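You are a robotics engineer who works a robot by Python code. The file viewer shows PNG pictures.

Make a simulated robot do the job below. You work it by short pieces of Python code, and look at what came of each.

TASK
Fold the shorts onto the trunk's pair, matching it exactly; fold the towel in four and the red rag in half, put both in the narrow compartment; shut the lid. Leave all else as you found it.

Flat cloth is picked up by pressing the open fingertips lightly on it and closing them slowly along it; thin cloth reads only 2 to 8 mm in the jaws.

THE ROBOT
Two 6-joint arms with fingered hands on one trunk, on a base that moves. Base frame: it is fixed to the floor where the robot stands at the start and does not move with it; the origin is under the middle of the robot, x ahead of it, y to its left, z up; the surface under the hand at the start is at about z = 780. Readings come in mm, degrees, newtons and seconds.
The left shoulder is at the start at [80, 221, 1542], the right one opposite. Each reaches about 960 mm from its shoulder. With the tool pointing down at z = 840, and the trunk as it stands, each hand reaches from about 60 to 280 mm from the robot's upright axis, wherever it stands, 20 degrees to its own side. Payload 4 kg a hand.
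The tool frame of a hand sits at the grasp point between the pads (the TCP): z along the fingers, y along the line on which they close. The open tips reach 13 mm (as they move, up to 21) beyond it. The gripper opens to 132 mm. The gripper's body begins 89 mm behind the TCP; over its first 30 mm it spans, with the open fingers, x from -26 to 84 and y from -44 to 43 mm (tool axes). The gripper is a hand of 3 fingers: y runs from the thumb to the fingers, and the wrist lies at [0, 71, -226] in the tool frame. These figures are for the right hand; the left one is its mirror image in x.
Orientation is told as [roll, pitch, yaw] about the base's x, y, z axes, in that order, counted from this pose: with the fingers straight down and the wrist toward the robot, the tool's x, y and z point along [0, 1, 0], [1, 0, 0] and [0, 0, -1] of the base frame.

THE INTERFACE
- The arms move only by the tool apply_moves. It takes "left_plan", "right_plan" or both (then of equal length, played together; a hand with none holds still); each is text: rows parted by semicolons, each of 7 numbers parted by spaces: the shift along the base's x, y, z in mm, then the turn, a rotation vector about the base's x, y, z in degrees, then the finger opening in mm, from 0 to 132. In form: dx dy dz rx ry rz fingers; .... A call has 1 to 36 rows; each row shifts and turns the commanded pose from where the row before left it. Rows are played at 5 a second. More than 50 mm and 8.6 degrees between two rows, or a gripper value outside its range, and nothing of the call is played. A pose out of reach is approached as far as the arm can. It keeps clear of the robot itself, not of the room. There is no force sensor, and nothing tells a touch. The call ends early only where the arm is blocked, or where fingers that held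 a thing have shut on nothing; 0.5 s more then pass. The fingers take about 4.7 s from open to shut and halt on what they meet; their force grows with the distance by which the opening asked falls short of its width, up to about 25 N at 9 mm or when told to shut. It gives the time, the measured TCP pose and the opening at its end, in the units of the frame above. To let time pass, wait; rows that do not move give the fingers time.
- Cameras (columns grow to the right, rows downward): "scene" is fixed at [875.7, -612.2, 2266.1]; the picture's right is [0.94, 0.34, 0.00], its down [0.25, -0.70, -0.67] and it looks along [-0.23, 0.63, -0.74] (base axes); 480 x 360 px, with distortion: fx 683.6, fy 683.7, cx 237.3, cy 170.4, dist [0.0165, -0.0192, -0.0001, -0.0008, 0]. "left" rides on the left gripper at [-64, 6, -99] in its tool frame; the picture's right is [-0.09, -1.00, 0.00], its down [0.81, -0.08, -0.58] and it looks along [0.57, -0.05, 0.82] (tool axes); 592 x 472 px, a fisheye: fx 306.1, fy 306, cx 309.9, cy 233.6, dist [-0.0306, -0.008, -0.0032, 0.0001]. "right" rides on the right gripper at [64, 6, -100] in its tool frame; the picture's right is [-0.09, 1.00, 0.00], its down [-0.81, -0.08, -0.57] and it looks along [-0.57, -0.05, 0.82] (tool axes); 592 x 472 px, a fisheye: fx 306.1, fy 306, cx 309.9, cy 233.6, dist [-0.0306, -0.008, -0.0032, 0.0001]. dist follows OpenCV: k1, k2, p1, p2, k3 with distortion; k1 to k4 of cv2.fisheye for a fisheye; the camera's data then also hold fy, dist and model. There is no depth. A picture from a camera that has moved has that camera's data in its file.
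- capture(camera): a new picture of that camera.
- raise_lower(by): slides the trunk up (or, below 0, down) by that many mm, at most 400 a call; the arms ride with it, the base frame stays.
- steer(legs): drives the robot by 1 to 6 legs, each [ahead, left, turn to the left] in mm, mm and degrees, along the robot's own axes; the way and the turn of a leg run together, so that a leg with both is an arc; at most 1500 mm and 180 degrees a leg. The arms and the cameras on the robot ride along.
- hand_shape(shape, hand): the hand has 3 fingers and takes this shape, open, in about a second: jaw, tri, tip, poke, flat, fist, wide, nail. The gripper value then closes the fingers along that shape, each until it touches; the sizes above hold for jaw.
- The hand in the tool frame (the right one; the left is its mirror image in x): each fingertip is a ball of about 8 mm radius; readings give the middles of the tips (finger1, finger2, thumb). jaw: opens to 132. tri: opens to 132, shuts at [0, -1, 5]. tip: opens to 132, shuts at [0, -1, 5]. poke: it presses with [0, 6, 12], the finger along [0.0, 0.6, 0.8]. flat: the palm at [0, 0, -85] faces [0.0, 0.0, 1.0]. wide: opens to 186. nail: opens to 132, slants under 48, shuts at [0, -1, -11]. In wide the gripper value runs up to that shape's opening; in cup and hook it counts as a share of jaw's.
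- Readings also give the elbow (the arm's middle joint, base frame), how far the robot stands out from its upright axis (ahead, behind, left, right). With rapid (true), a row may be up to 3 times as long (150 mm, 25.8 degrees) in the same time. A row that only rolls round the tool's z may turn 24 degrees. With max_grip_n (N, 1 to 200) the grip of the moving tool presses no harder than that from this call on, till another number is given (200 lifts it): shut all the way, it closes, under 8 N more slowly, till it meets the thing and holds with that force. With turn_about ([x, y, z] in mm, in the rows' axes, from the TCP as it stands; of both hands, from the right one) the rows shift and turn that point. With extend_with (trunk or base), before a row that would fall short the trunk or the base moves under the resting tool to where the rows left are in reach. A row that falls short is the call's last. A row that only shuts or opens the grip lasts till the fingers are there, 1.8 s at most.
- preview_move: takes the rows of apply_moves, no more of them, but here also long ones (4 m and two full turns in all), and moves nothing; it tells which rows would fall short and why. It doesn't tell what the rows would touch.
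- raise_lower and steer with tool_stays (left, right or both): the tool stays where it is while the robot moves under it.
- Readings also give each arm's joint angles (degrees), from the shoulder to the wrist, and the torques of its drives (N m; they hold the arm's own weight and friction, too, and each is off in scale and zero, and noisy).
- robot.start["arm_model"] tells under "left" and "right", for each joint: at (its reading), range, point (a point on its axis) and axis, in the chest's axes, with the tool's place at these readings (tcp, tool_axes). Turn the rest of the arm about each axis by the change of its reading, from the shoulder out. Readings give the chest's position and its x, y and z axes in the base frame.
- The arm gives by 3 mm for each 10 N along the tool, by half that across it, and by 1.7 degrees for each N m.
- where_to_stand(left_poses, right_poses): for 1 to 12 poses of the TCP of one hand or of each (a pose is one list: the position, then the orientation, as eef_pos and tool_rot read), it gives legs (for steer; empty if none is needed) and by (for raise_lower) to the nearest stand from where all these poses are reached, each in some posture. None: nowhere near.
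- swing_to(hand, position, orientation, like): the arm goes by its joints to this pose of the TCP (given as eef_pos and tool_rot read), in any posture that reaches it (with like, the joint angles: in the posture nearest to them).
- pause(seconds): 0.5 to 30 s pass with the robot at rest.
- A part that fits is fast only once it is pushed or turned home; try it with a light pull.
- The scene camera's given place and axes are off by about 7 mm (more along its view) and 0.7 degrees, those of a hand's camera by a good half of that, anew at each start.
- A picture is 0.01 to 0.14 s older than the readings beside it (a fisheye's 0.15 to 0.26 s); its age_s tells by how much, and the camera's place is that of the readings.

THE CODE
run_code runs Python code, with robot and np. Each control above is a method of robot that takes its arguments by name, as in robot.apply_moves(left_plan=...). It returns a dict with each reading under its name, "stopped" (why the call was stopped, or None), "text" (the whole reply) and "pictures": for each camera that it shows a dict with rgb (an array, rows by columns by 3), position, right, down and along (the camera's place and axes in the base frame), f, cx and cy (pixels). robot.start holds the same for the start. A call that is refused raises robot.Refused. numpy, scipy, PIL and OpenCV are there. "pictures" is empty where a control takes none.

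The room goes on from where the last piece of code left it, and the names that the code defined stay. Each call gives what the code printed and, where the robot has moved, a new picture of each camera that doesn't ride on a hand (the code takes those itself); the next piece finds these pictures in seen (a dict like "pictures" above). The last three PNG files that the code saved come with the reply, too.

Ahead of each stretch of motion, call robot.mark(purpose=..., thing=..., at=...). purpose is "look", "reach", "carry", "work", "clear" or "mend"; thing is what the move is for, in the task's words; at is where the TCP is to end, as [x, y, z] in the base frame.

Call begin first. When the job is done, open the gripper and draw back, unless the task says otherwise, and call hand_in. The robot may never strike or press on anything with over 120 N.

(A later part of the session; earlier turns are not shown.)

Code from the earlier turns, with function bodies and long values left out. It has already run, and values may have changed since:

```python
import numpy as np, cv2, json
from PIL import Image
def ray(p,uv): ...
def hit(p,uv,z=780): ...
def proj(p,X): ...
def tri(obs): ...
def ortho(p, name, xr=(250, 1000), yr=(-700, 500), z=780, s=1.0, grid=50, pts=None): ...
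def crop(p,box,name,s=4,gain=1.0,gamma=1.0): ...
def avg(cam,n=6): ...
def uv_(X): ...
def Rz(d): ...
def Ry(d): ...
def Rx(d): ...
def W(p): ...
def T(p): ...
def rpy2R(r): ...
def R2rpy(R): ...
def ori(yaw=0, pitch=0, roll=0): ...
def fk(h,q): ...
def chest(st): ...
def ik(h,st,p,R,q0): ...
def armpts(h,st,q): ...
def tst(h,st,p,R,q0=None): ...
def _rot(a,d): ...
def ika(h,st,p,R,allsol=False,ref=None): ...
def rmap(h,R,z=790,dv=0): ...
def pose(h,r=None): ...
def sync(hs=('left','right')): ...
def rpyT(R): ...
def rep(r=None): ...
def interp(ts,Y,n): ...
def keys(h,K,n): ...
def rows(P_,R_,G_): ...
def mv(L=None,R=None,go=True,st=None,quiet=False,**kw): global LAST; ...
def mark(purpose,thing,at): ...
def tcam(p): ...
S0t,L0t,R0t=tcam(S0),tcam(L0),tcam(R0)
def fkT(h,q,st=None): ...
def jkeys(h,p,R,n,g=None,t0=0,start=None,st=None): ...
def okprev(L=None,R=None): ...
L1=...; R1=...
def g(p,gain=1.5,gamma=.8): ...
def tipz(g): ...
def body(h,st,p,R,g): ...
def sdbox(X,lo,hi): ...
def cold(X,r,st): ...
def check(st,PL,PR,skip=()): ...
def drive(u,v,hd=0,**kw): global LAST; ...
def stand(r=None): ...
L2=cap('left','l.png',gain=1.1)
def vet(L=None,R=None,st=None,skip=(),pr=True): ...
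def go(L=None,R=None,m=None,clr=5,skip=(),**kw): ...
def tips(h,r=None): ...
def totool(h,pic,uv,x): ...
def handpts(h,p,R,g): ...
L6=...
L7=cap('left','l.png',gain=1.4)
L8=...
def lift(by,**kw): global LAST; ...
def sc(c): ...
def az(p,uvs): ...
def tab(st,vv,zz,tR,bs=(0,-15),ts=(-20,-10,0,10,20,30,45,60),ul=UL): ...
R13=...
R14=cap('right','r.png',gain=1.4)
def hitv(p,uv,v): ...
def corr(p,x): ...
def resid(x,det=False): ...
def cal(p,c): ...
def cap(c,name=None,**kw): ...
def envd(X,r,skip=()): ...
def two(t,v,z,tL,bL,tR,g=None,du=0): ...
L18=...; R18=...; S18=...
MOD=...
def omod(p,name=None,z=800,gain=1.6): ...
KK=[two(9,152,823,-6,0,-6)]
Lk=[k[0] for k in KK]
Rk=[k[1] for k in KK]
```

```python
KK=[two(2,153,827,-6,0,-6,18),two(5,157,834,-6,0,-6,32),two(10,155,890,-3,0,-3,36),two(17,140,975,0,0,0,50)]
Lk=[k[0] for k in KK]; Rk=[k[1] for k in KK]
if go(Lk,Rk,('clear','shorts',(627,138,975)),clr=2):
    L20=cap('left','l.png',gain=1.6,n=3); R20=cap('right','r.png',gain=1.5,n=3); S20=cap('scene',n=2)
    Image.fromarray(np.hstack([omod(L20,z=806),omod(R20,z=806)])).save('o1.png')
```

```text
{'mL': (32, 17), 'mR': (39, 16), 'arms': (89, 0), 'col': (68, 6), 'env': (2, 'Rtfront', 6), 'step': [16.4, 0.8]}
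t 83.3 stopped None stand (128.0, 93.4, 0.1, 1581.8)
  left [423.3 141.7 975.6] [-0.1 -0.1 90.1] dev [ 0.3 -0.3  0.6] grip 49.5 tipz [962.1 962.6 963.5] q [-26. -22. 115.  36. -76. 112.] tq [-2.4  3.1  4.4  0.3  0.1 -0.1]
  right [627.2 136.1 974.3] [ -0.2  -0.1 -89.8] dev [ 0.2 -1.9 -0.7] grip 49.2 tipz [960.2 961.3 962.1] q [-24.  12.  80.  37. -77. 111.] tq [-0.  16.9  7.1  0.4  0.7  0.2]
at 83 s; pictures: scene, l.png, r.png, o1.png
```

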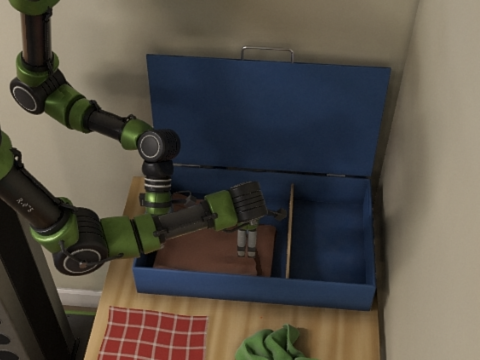

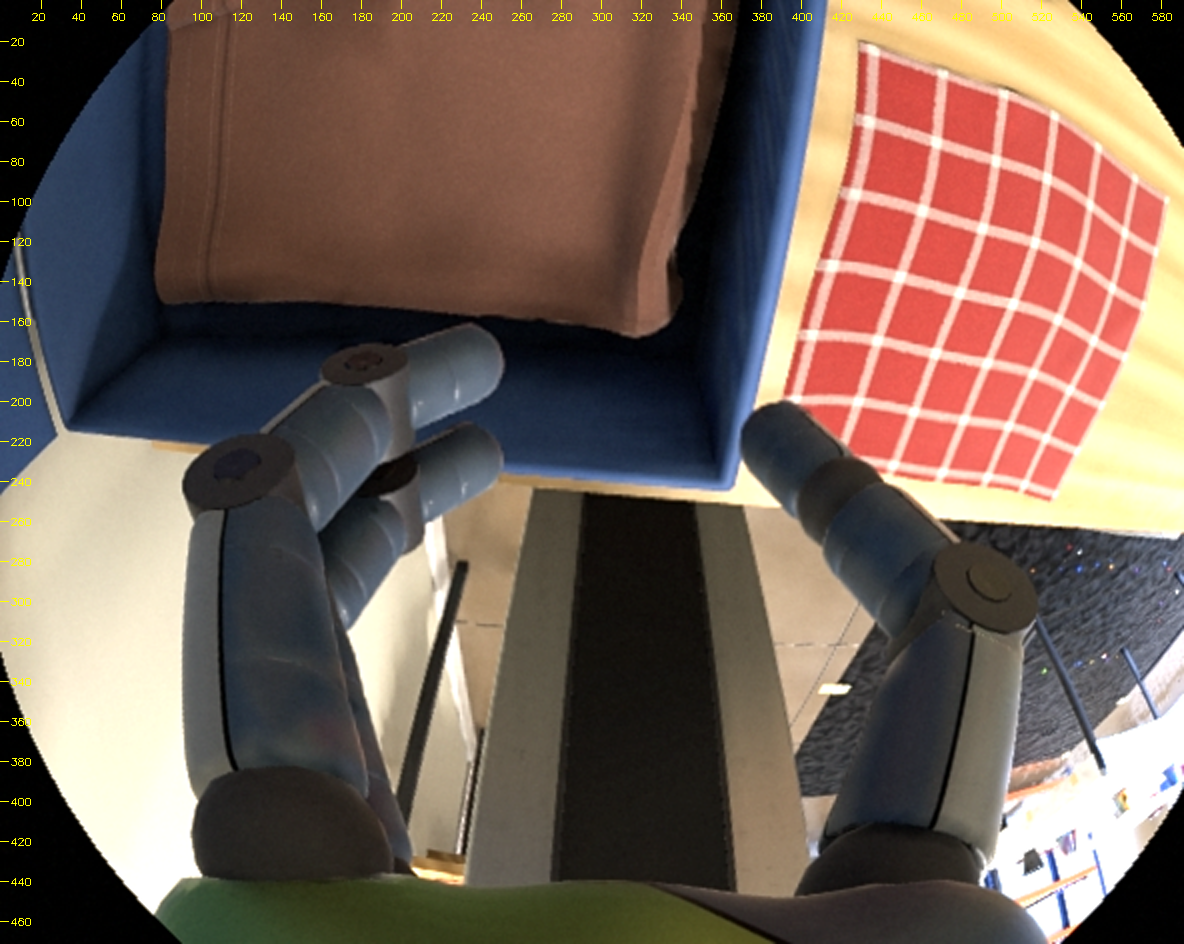

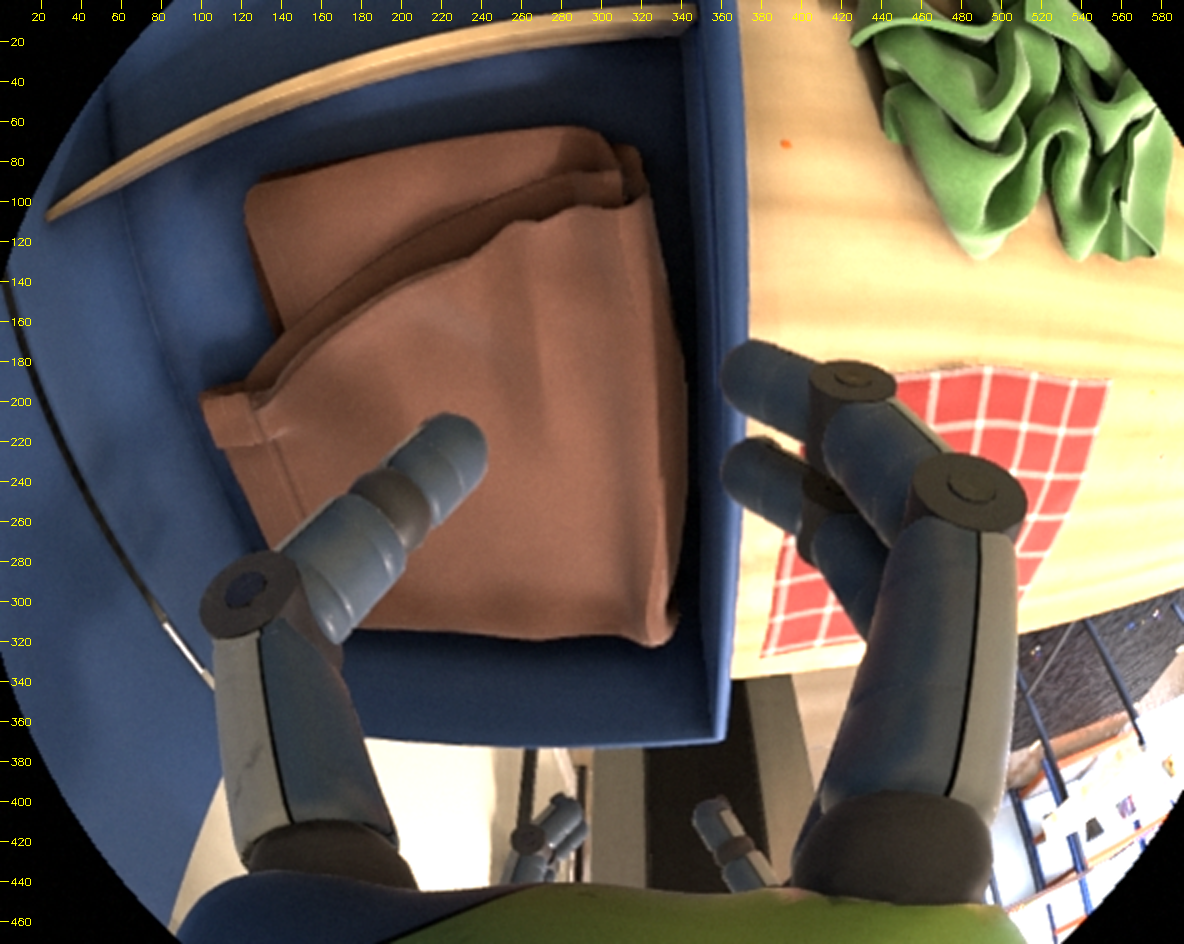

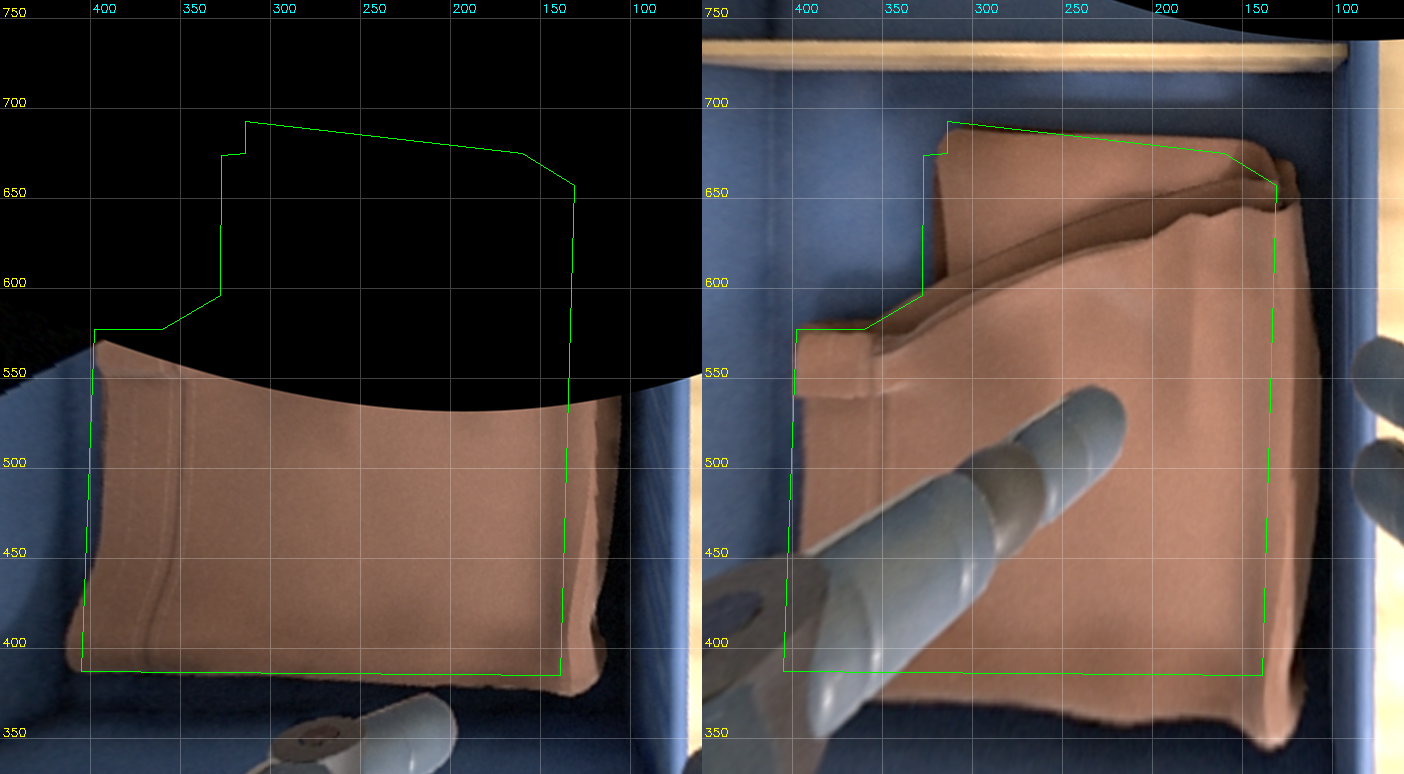

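```python
Lk=[(8,(425,245,880),ori(90,-1.5)),(15,(425,262,819),ori(90,-1.5))]
Rk=[(8,(600,232,880),ori(-90,-1.5)),(15,(598,248,819),ori(-90,-1.5))]
if go(Lk,Rk,('work','square the shorts on the trunk\'s pair',(598,248,819))):
    L21=cap('left','l.png',gain=1.6,n=2); R21=cap('right','r.png',gain=1.5,n=2); S21=cap('scene',n=2)
```

```text
{'mL': (32, 0), 'mR': (-13, 15), 'arms': (59, 13), 'col': (38, 9), 'env': (25, 'Ltable', 15), 'step': [24.1, 0.3]}
right hand would fall short: row 13, 14 (row 13: the arm is stretched; short by 3.0 mm and 0.0 degrees; the last pose is in reach with the trunk moved by -100.0 mm; with extend_with the robot looks for a place from which the rows are in reach)
left fingertips at the last pose, as now bent (base frame): [[346.0, 397.0, 815.0], [323.0, 391.0, 815.0], [352.0, 330.0, 814.0]]
right fingertips at the last pose, as now bent (base frame): [[534.0, 365.0, 813.0], [511.0, 358.0, 814.0], [506.0, 426.0, 814.0]]
NOT RUN
at 83 s; pictures: scene
```

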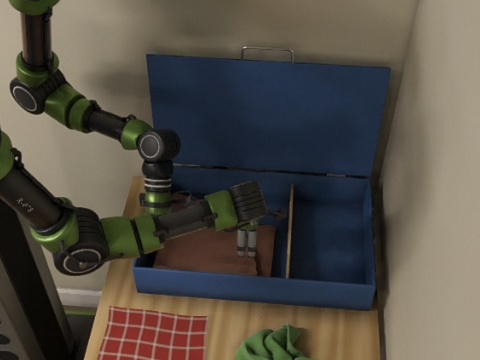

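```python
st=stand(); print(check((st[0],st[1],st[2],1542),((425,280,819),ori(90),50),((598,262,819),ori(-90),50),skip=('table',)))
mark('work','square the shorts on the trunk\'s pair',(598,248,819))
lift(-40)
Lk=[(7,(425,243,868),ori(90,-1.5)),(13,(425,258,819),ori(90,-1.5))]
Rk=[(7,(600,232,868),ori(-90,-1.5)),(13,(598,246,819),ori(-90,-1.5))]
if go(Lk,Rk,None):
    L21=cap('left','l.png',gain=1.6,n=2); R21=cap('right','r.png',gain=1.5,n=2); S21=cap('scene',n=2)
```

```text
{'mL': 32, 'mR': 68, 'arms': 59, 'col': 27, 'env': ('Ltnear', 43)}
t 84.3 stopped None stand (128.1, 93.4, 0.1, 1541.3)
  left [423.3 141.5 936.3] [-0.1 -0.1 90.1] dev [ 0.3 -0.5  1.8] grip 49.5 tipz [922.8 923.3 924.2] q [-26. -22. 116.  36. -77. 112.] tq [-3.   1.5  4.   0.4  0.1  0. ]
  right [627.3 137.1 935.6] [ -0.1   0.  -89.9] dev [ 0.3 -0.9  1.1] grip 49.2 tipz [921.5 922.5 923.5] q [-24.  12.  81.  37. -77. 111.] tq [-0.1 16.   7.4  0.4  0.7  0.3]
{'mL': (32, 0), 'mR': (39, 0), 'arms': (59, 12), 'col': (35, 10), 'env': (25, 'Ltable', 13), 'step': [23.7, 0.3]}
t 87.5 stopped None stand (128.0, 93.3, 0.0, 1541.8)
  left [425.3 256.8 822.8] [-0.3 -1.2 90.1] dev [ 0.3 -1.2  3.8] grip 50.2 tipz [811.4 810.4 810.1] q [  2. -21.  96.  40. -79.  78.] tq [-1.9 -0.3  1.3 -0.6 -0.  -0. ]
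  right [599.1 245.1 823. ] [  0.2  -1.3 -89.8] dev [ 1.1 -0.9  4. ] grip 50.2 tipz [810.6 811.4 810.8] q [-38.  26.  41.  41. -48. 105.] tq [-0.2 15.7  4.3  0.2  0.8  0.1]
at 88 s; pictures: scene, l.png, r.png
```

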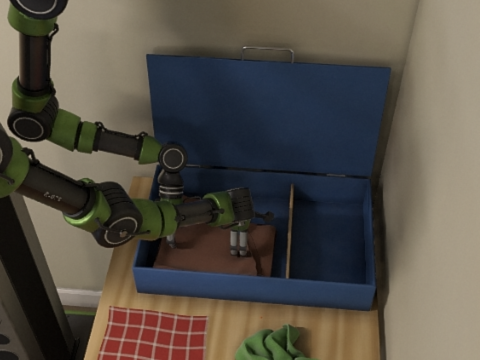

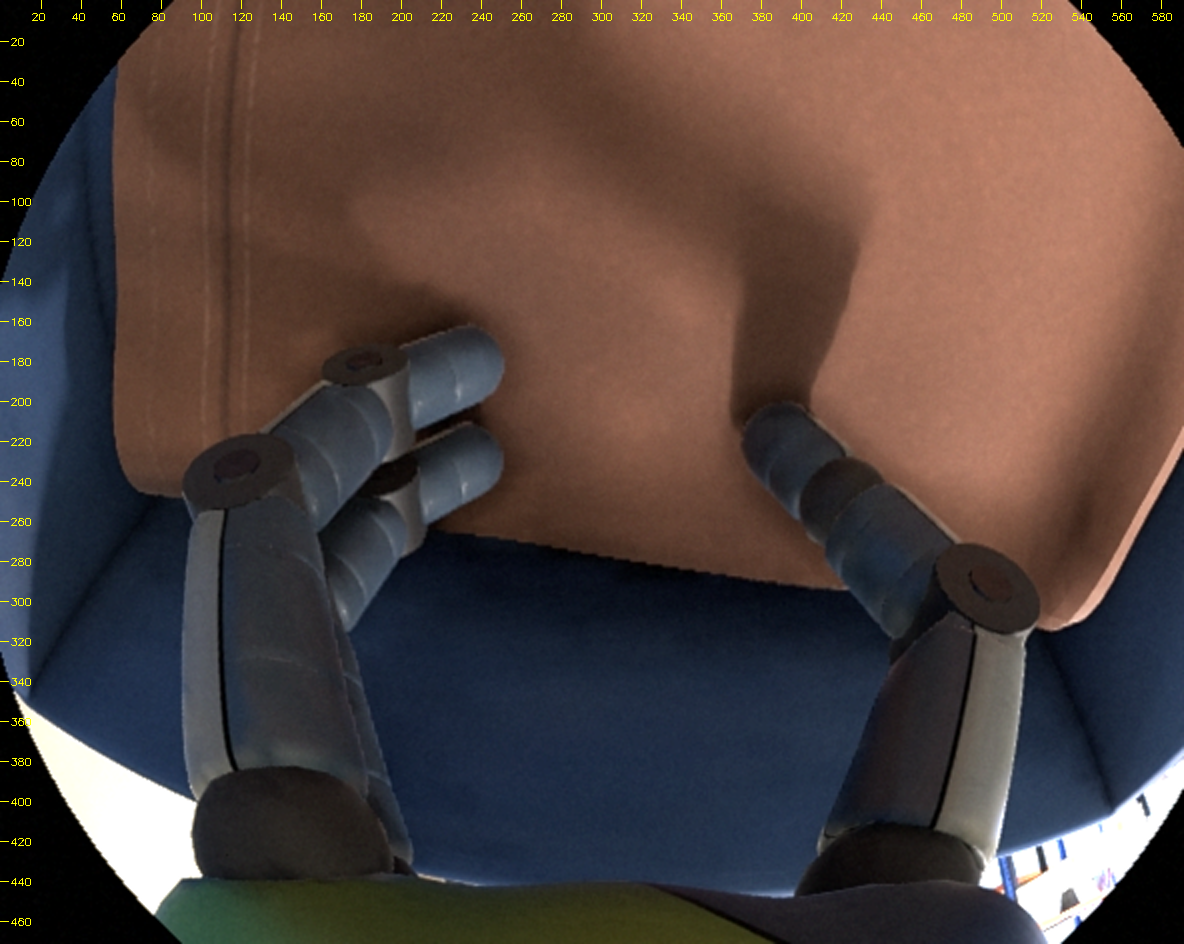

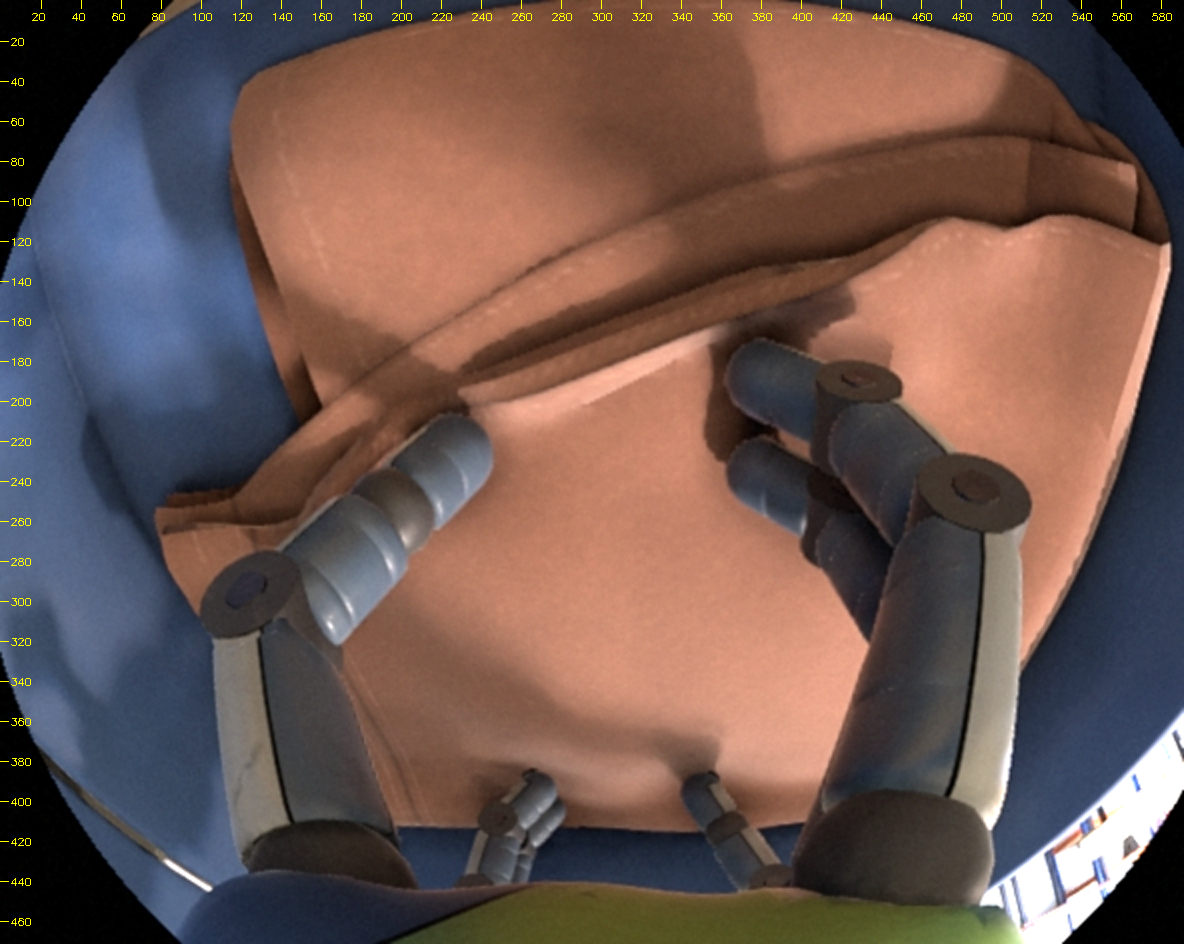

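```python
Lk=[(7,(426,276,820.5)),(8,None),(14,(426,270,880)),(21,(423,170,985),ori(90,0))]
Rk=[(7,(599,260,820.5)),(8,None),(14,(602,255,880)),(21,(622,150,985),ori(-90,0))]
if go(Lk,Rk,('work','square the shorts on the trunk\'s pair',(599,260,821))):
    L22=cap('left','l.png',gain=1.6,n=3); R22=cap('right','r.png',gain=1.5,n=3); S22=cap('scene',n=2)
    Image.fromarray(np.hstack([omod(L22,z=808),omod(R22,z=808)])).save('o1.png')
```

```text
{'mL': (23, 20), 'mR': (33, 21), 'arms': (59, 0), 'col': (24, 13), 'env': (25, 'Ltable', 0), 'step': [29.6, 0.3]}
t 92.2 stopped None stand (128.0, 93.4, 0.1, 1541.5)
  left [423.2 169.9 985.9] [-0.2 -0.3 90.1] dev [ 0.2 -0.1  0.9] grip 49.2 tipz [971.9 973.  973.7] q [-20. -24. 125.  37. -86. 112.] tq [-2.8  2.4  4.1  0.5  0.   0. ]
  right [622.4 149.  985. ] [  0.1  -0.1 -89.8] dev [ 0.4 -1.   0. ] grip 49.5 tipz [972.3 972.1 972.7] q [-26.  12.  89.  35. -82. 117.] tq [ 0.6 16.4  7.8  0.3  0.6  0.3]
at 92 s; pictures: scene, l.png, r.png, o1.png
```

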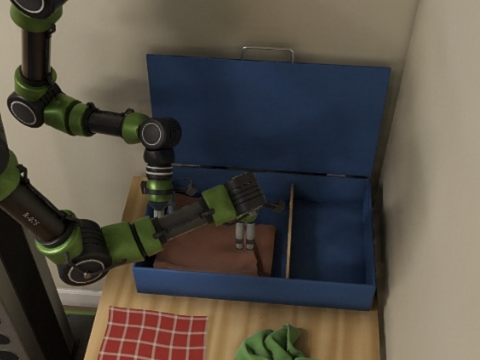

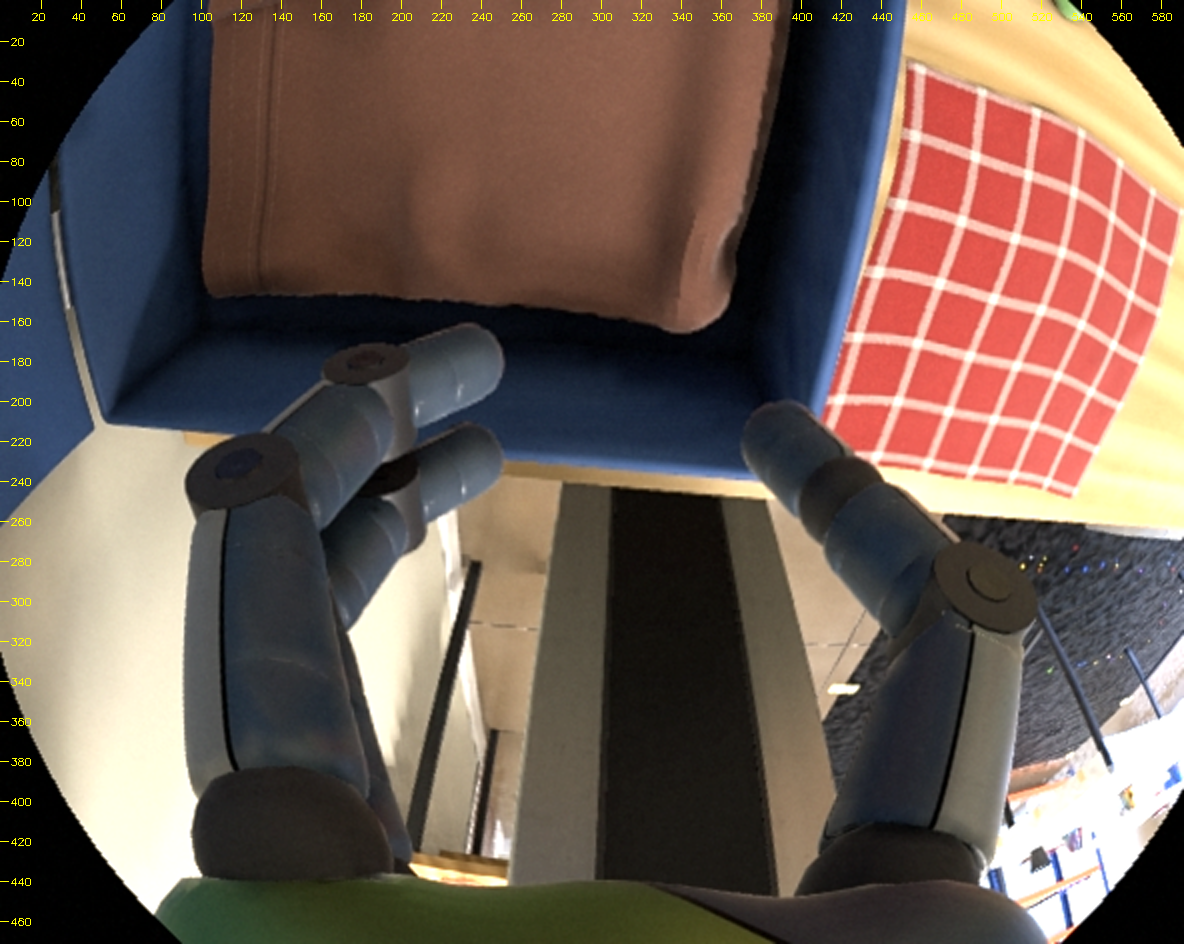

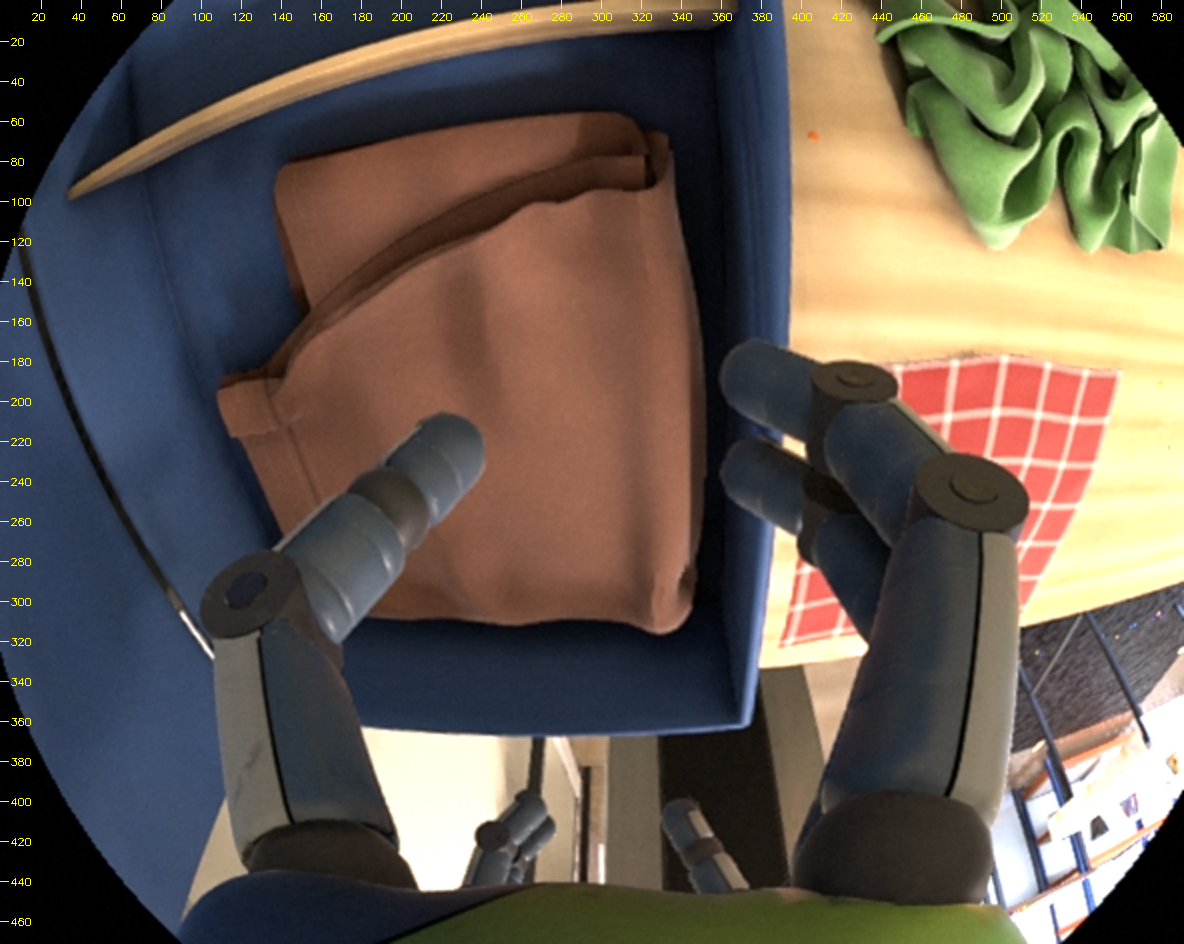

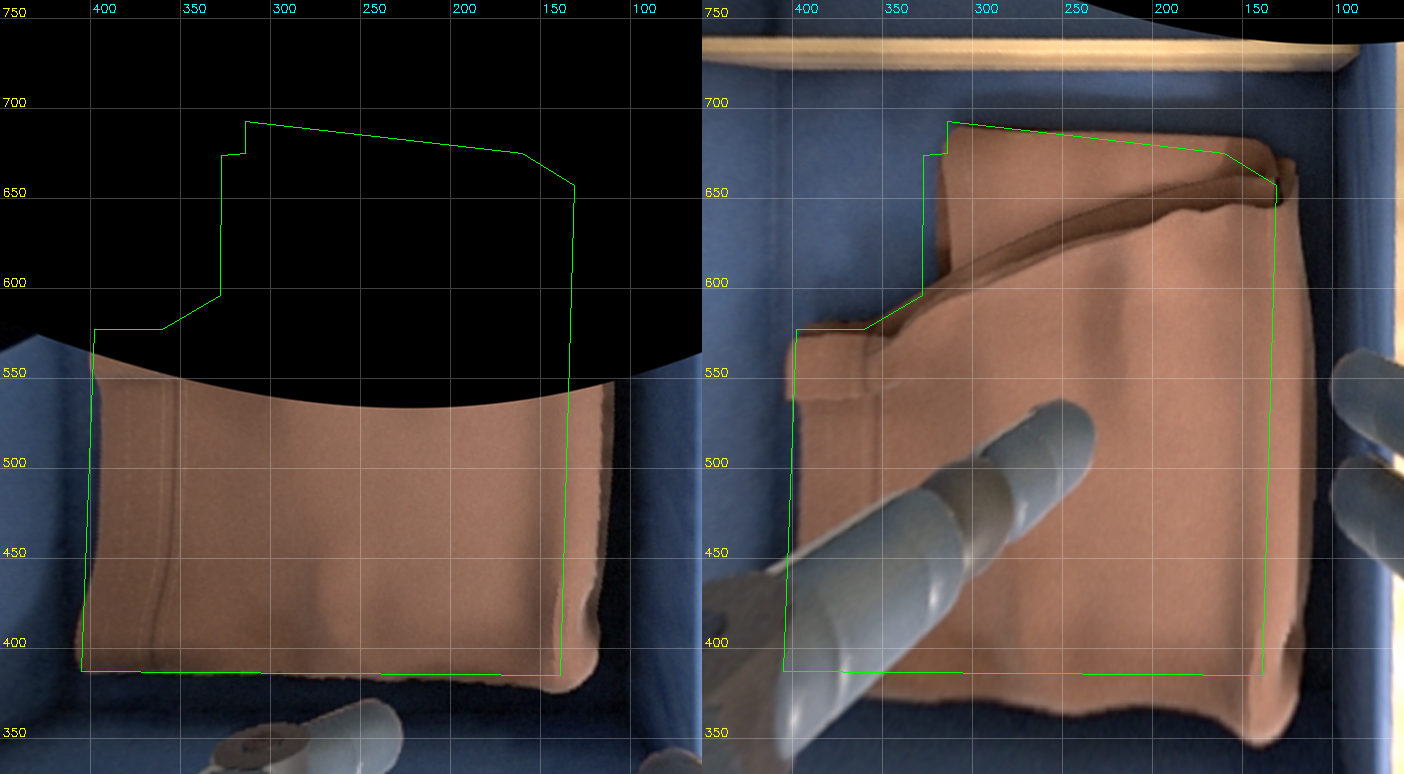

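```python
R0c=cal(R0t,'r'); L2c=cal(L2,'l'); R13c=cal(R13,'r'); L0c=cal(L0t,'l'); L1c=cal(L1,'l'); L7c=cal(L7,'l'); R14c=cal(R14,'r'); L8c=cal(L8,'l'); L6c=cal(L6,'l')
crop(R0c,(340,0,570,230),'c1.png',s=5,gain=1.3)
crop(L2c,(215,45,415,255),'c2.png',s=5.5,gain=1.8)
crop(R13c,(70,45,215,205),'c3.png',s=7,gain=1.5)
```

```text
at 92 s; pictures: c1.png, c2.png, c3.png
```

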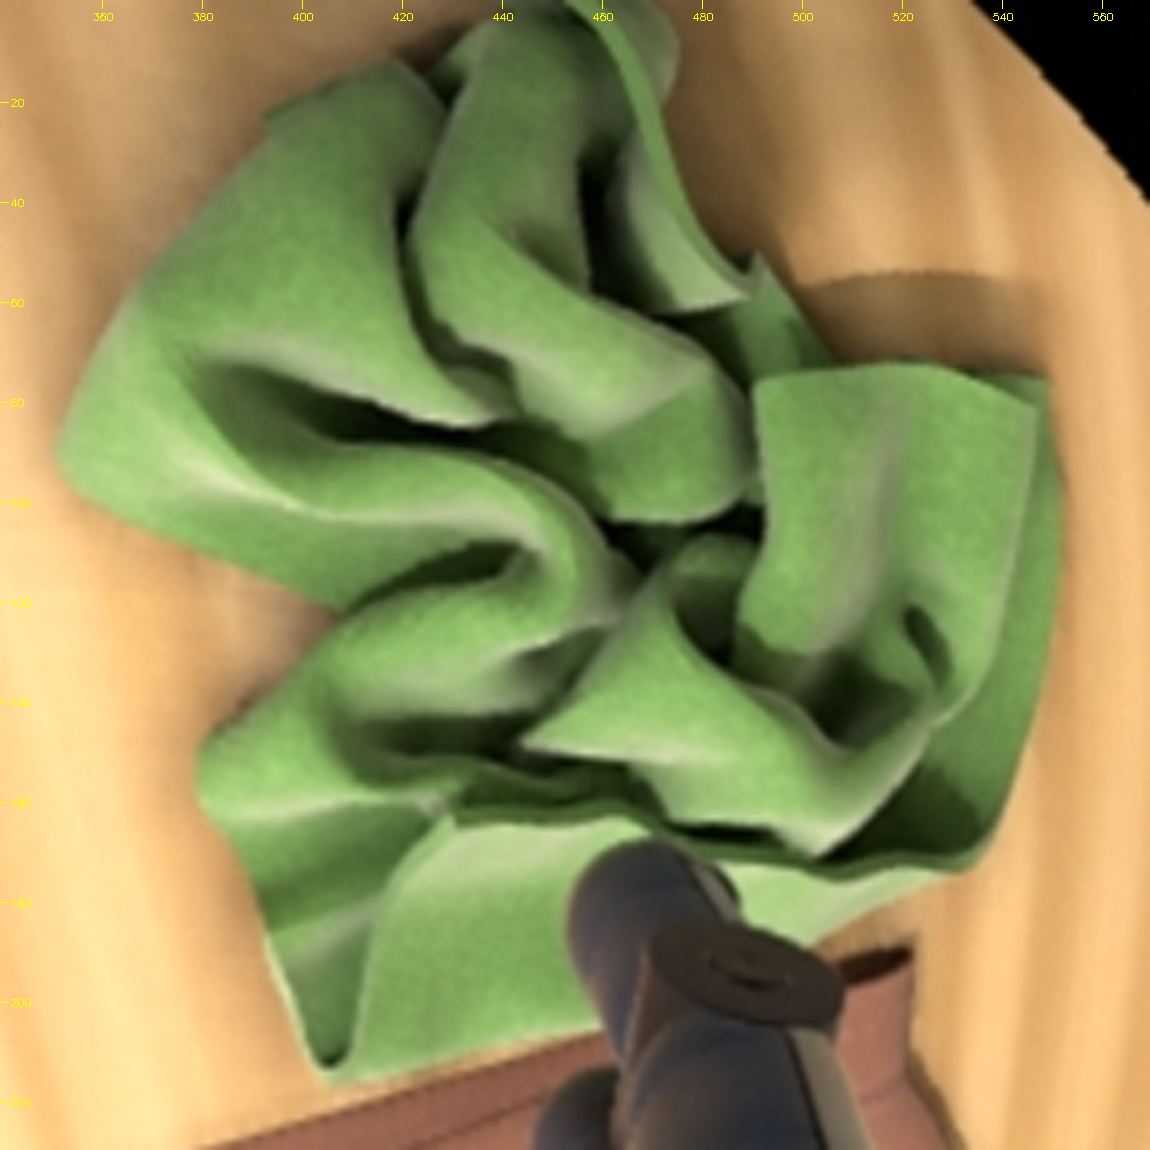

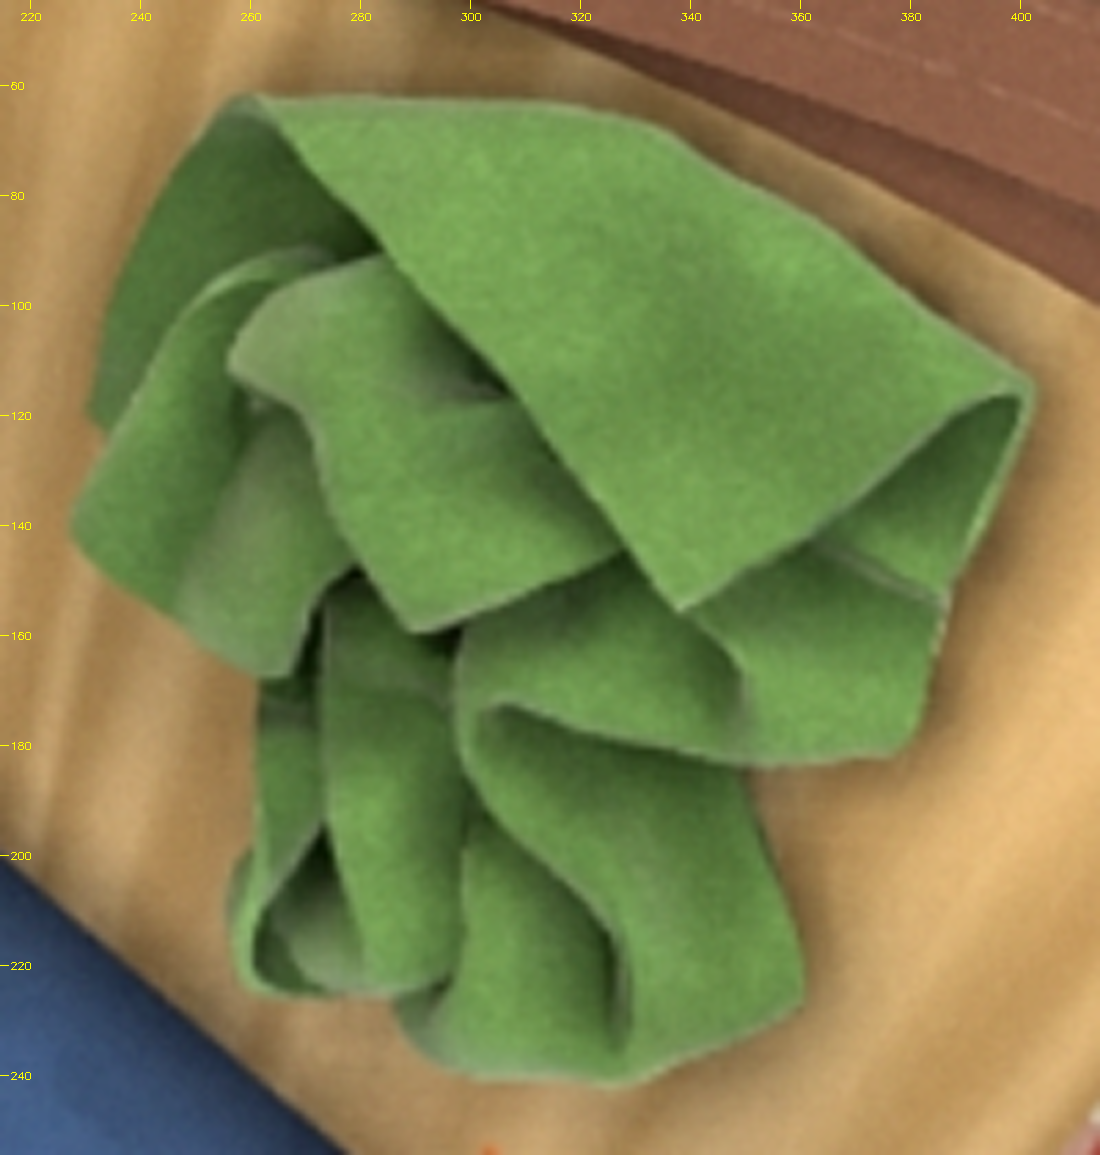

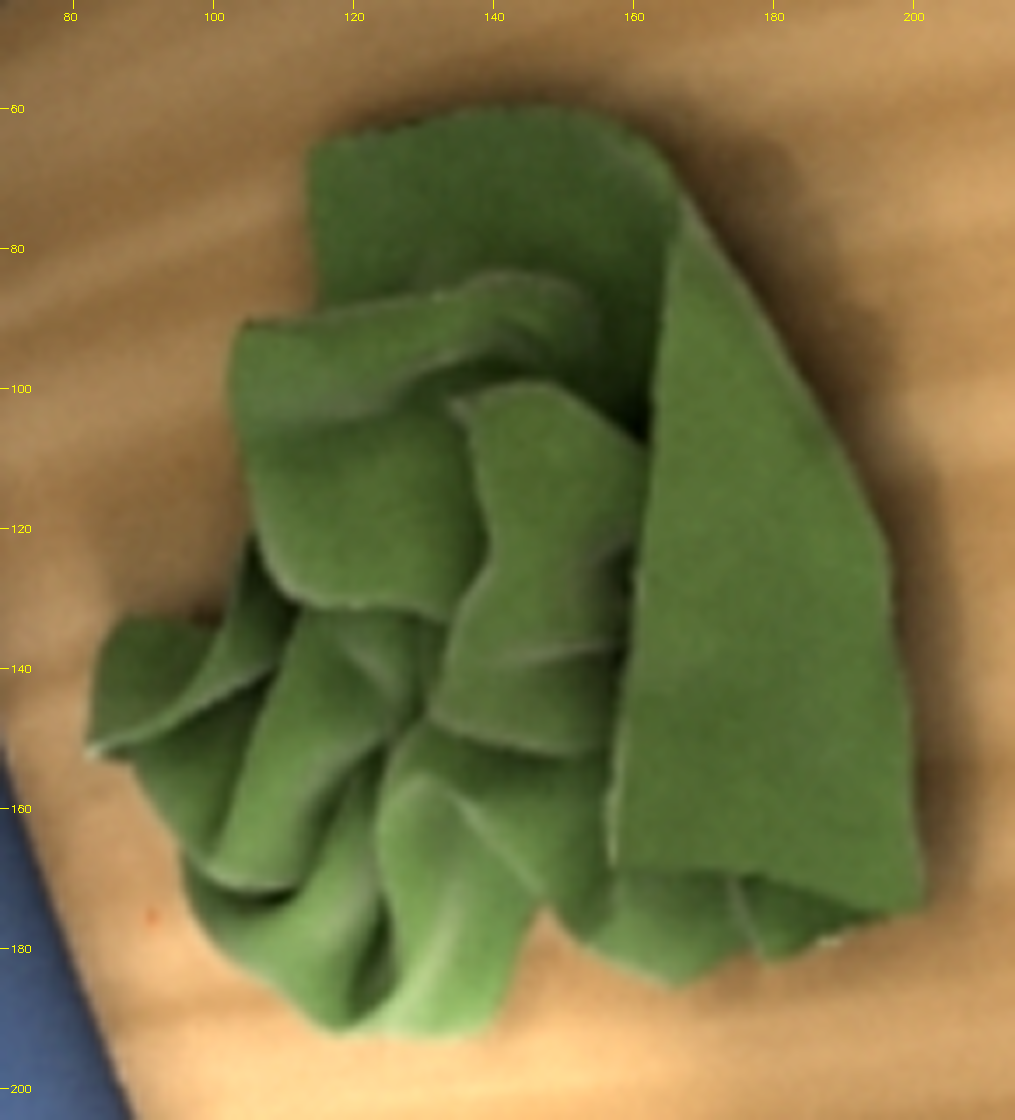

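```python
C1,e=tri([(L2c,(338,155.5)),(R13c,(157,168.5)),(R0c,(428.5,163.5))]); print('C1',C1,e)
C2,e=tri([(L2c,(230.5,120)),(R13c,(113.5,66)),(R0c,(549,76)),(L0c,(312,36))]); print('C2',C2,e)
Fd,e=tri([(L2c,(259,63)),(R13c,(167,73)),(R0c,(534,171))]); print('fold',Fd,e)
print('near fold',tri([(L2c,(401,114)),(R13c,(201,174)),(R0c,(405,214))]))
print('lobe far',tri([(L2c,(228,140)),(R13c,(103,91)),(R0c,(546,81))]),tri([(L2c,(265,168)),(R13c,(110,129)),(R0c,(491,76))]))
print('mid top',tri([(L2c,(290,159)),(R13c,(130,147)),(R0c,(444,148))]))
print('C3',tri([(R0c,(393,25)),(L1c,(330.5,85))]),'C4?',tri([(R0c,(491,51)),(L0c,(405,59))]))
print('edge len',np.linalg.norm(C1-Fd)+np.linalg.norm(C2-Fd))
ortho(g(R13c,1.4,.9),'o1.png',xr=(580,960),yr=(-280,100),z=781,s=2.5,grid=20,pts=[C1,C2])
crop(L0c,(290,0,560,140),'c1.png',s=4.5,gain=1.4)
crop(L7c,(170,170,450,400),'c2.png',s=4,gain=1.4)
```

```text
C1 [ 664.4 -145.3  818.8] [0.6, 0.6, 0.3]
C2 [865.6 -85.4 787.4] [1.3, 0.6, 1.5, 1.3]
fold [ 816.  -198.3  805.6] [3.3, 2.8, 3.8]
near fold (array([ 631. , -213.4,  792.6]), [1.4, 0.4, 1.1])
lobe far (array([825.2, -80.7, 825.2]), [2.1, 1.6, 1.5]) (array([754.5, -70.3, 816.7]), [0.4, 1.7, 1.5])
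mid top (array([ 701.5, -121.1,  835.6]), [7.2, 17.2, 23.4])
C3 (array([672.9,  -4.1, 790. ]), [1.6, 1.6]) C4? (array([759.6, -44.5, 817.6]), [0.9, 0.9])
edge len 285.7898224745342
at 92 s; pictures: o1.png, c1.png, c2.png
```

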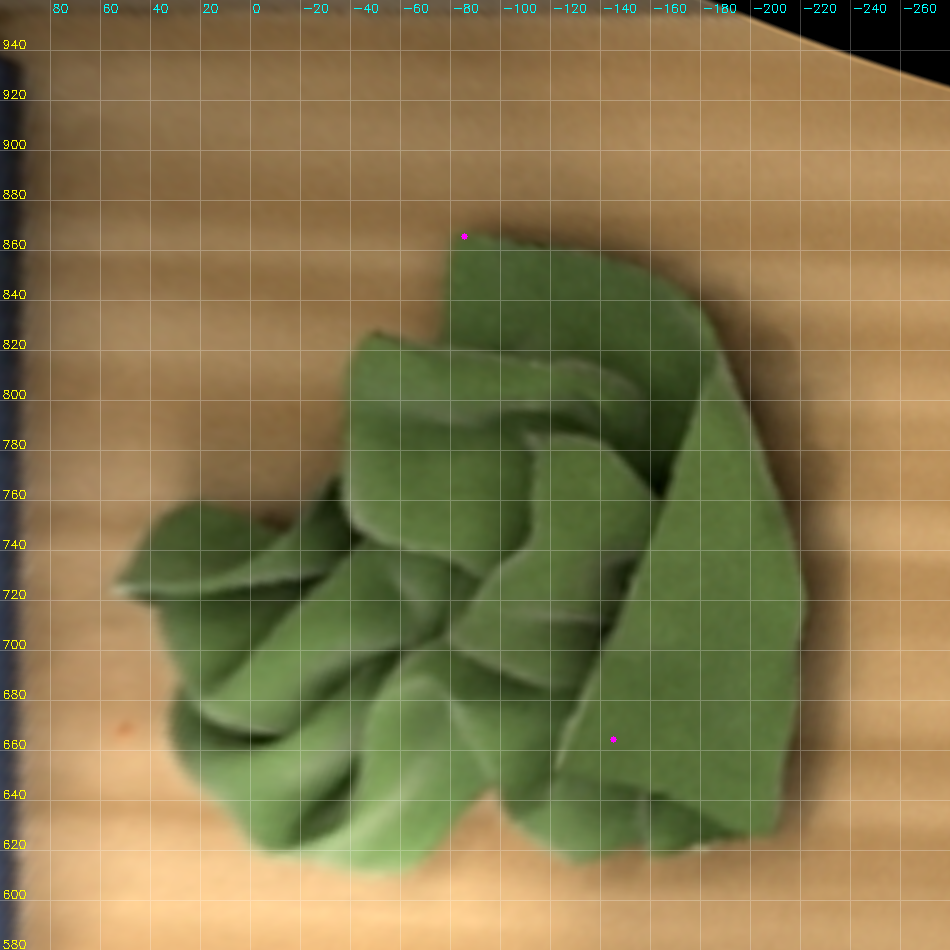

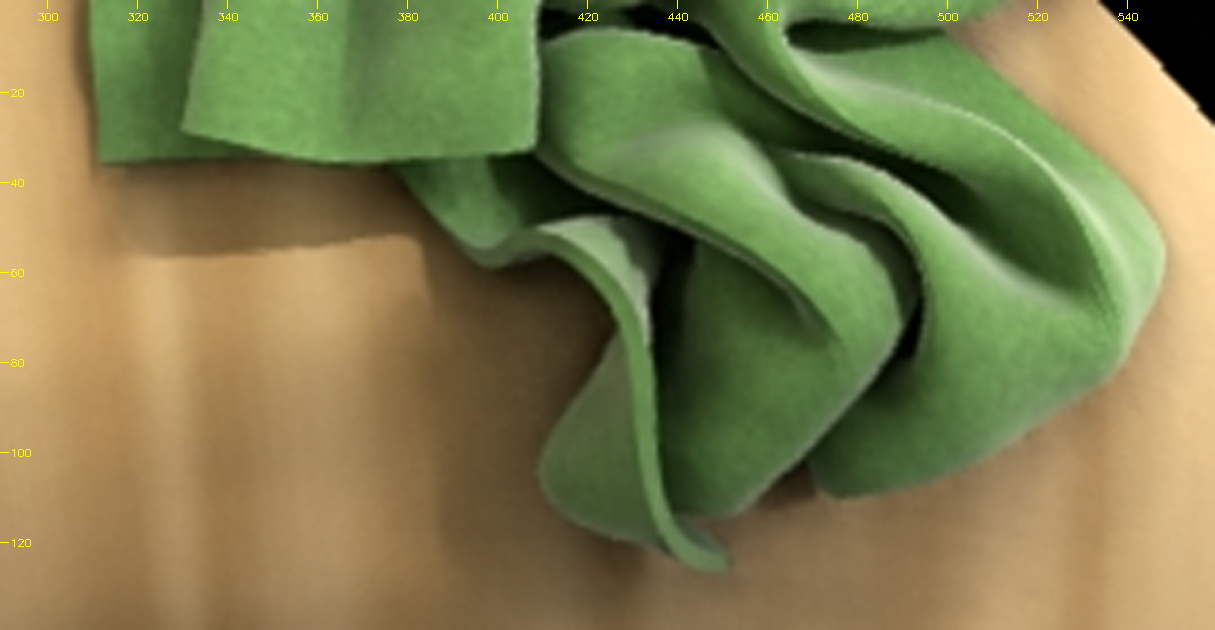

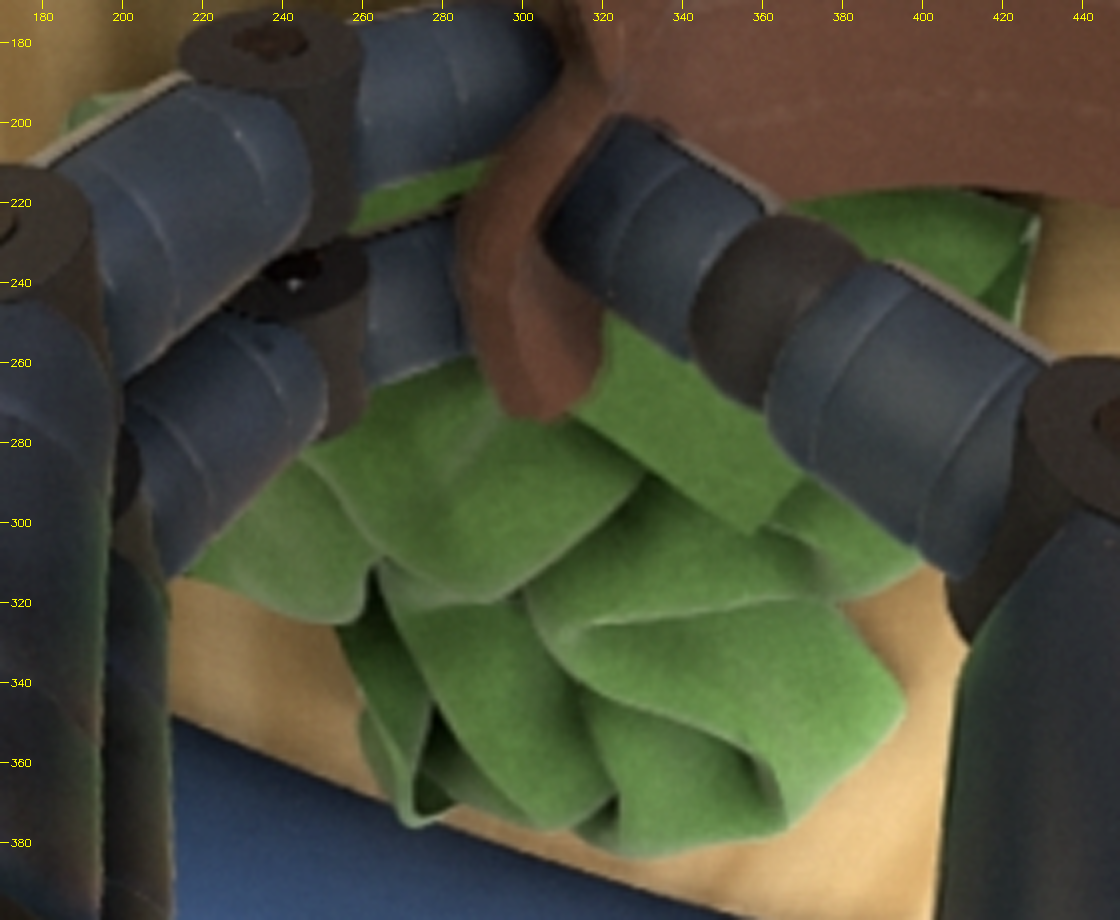

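```python
crop(R22,(430,0,592,140),'c1.png',s=7,gain=1.3)
crop(R14c,(325,0,490,105),'c2.png',s=7,gain=1.2)
crop(cal(R1,'r'),(505,0,592,100),'c3.png',s=9,gain=1.1)
print(proj(R22,[C1]),proj(R14c,[C1]),proj(cal(R1,'r'),[C1]))
```

```text
[[562.6634575  96.9066512]] [[444.55428388  68.65527505]] [[553.63630775  41.08646544]]
at 92 s; pictures: c1.png, c2.png, c3.png
```

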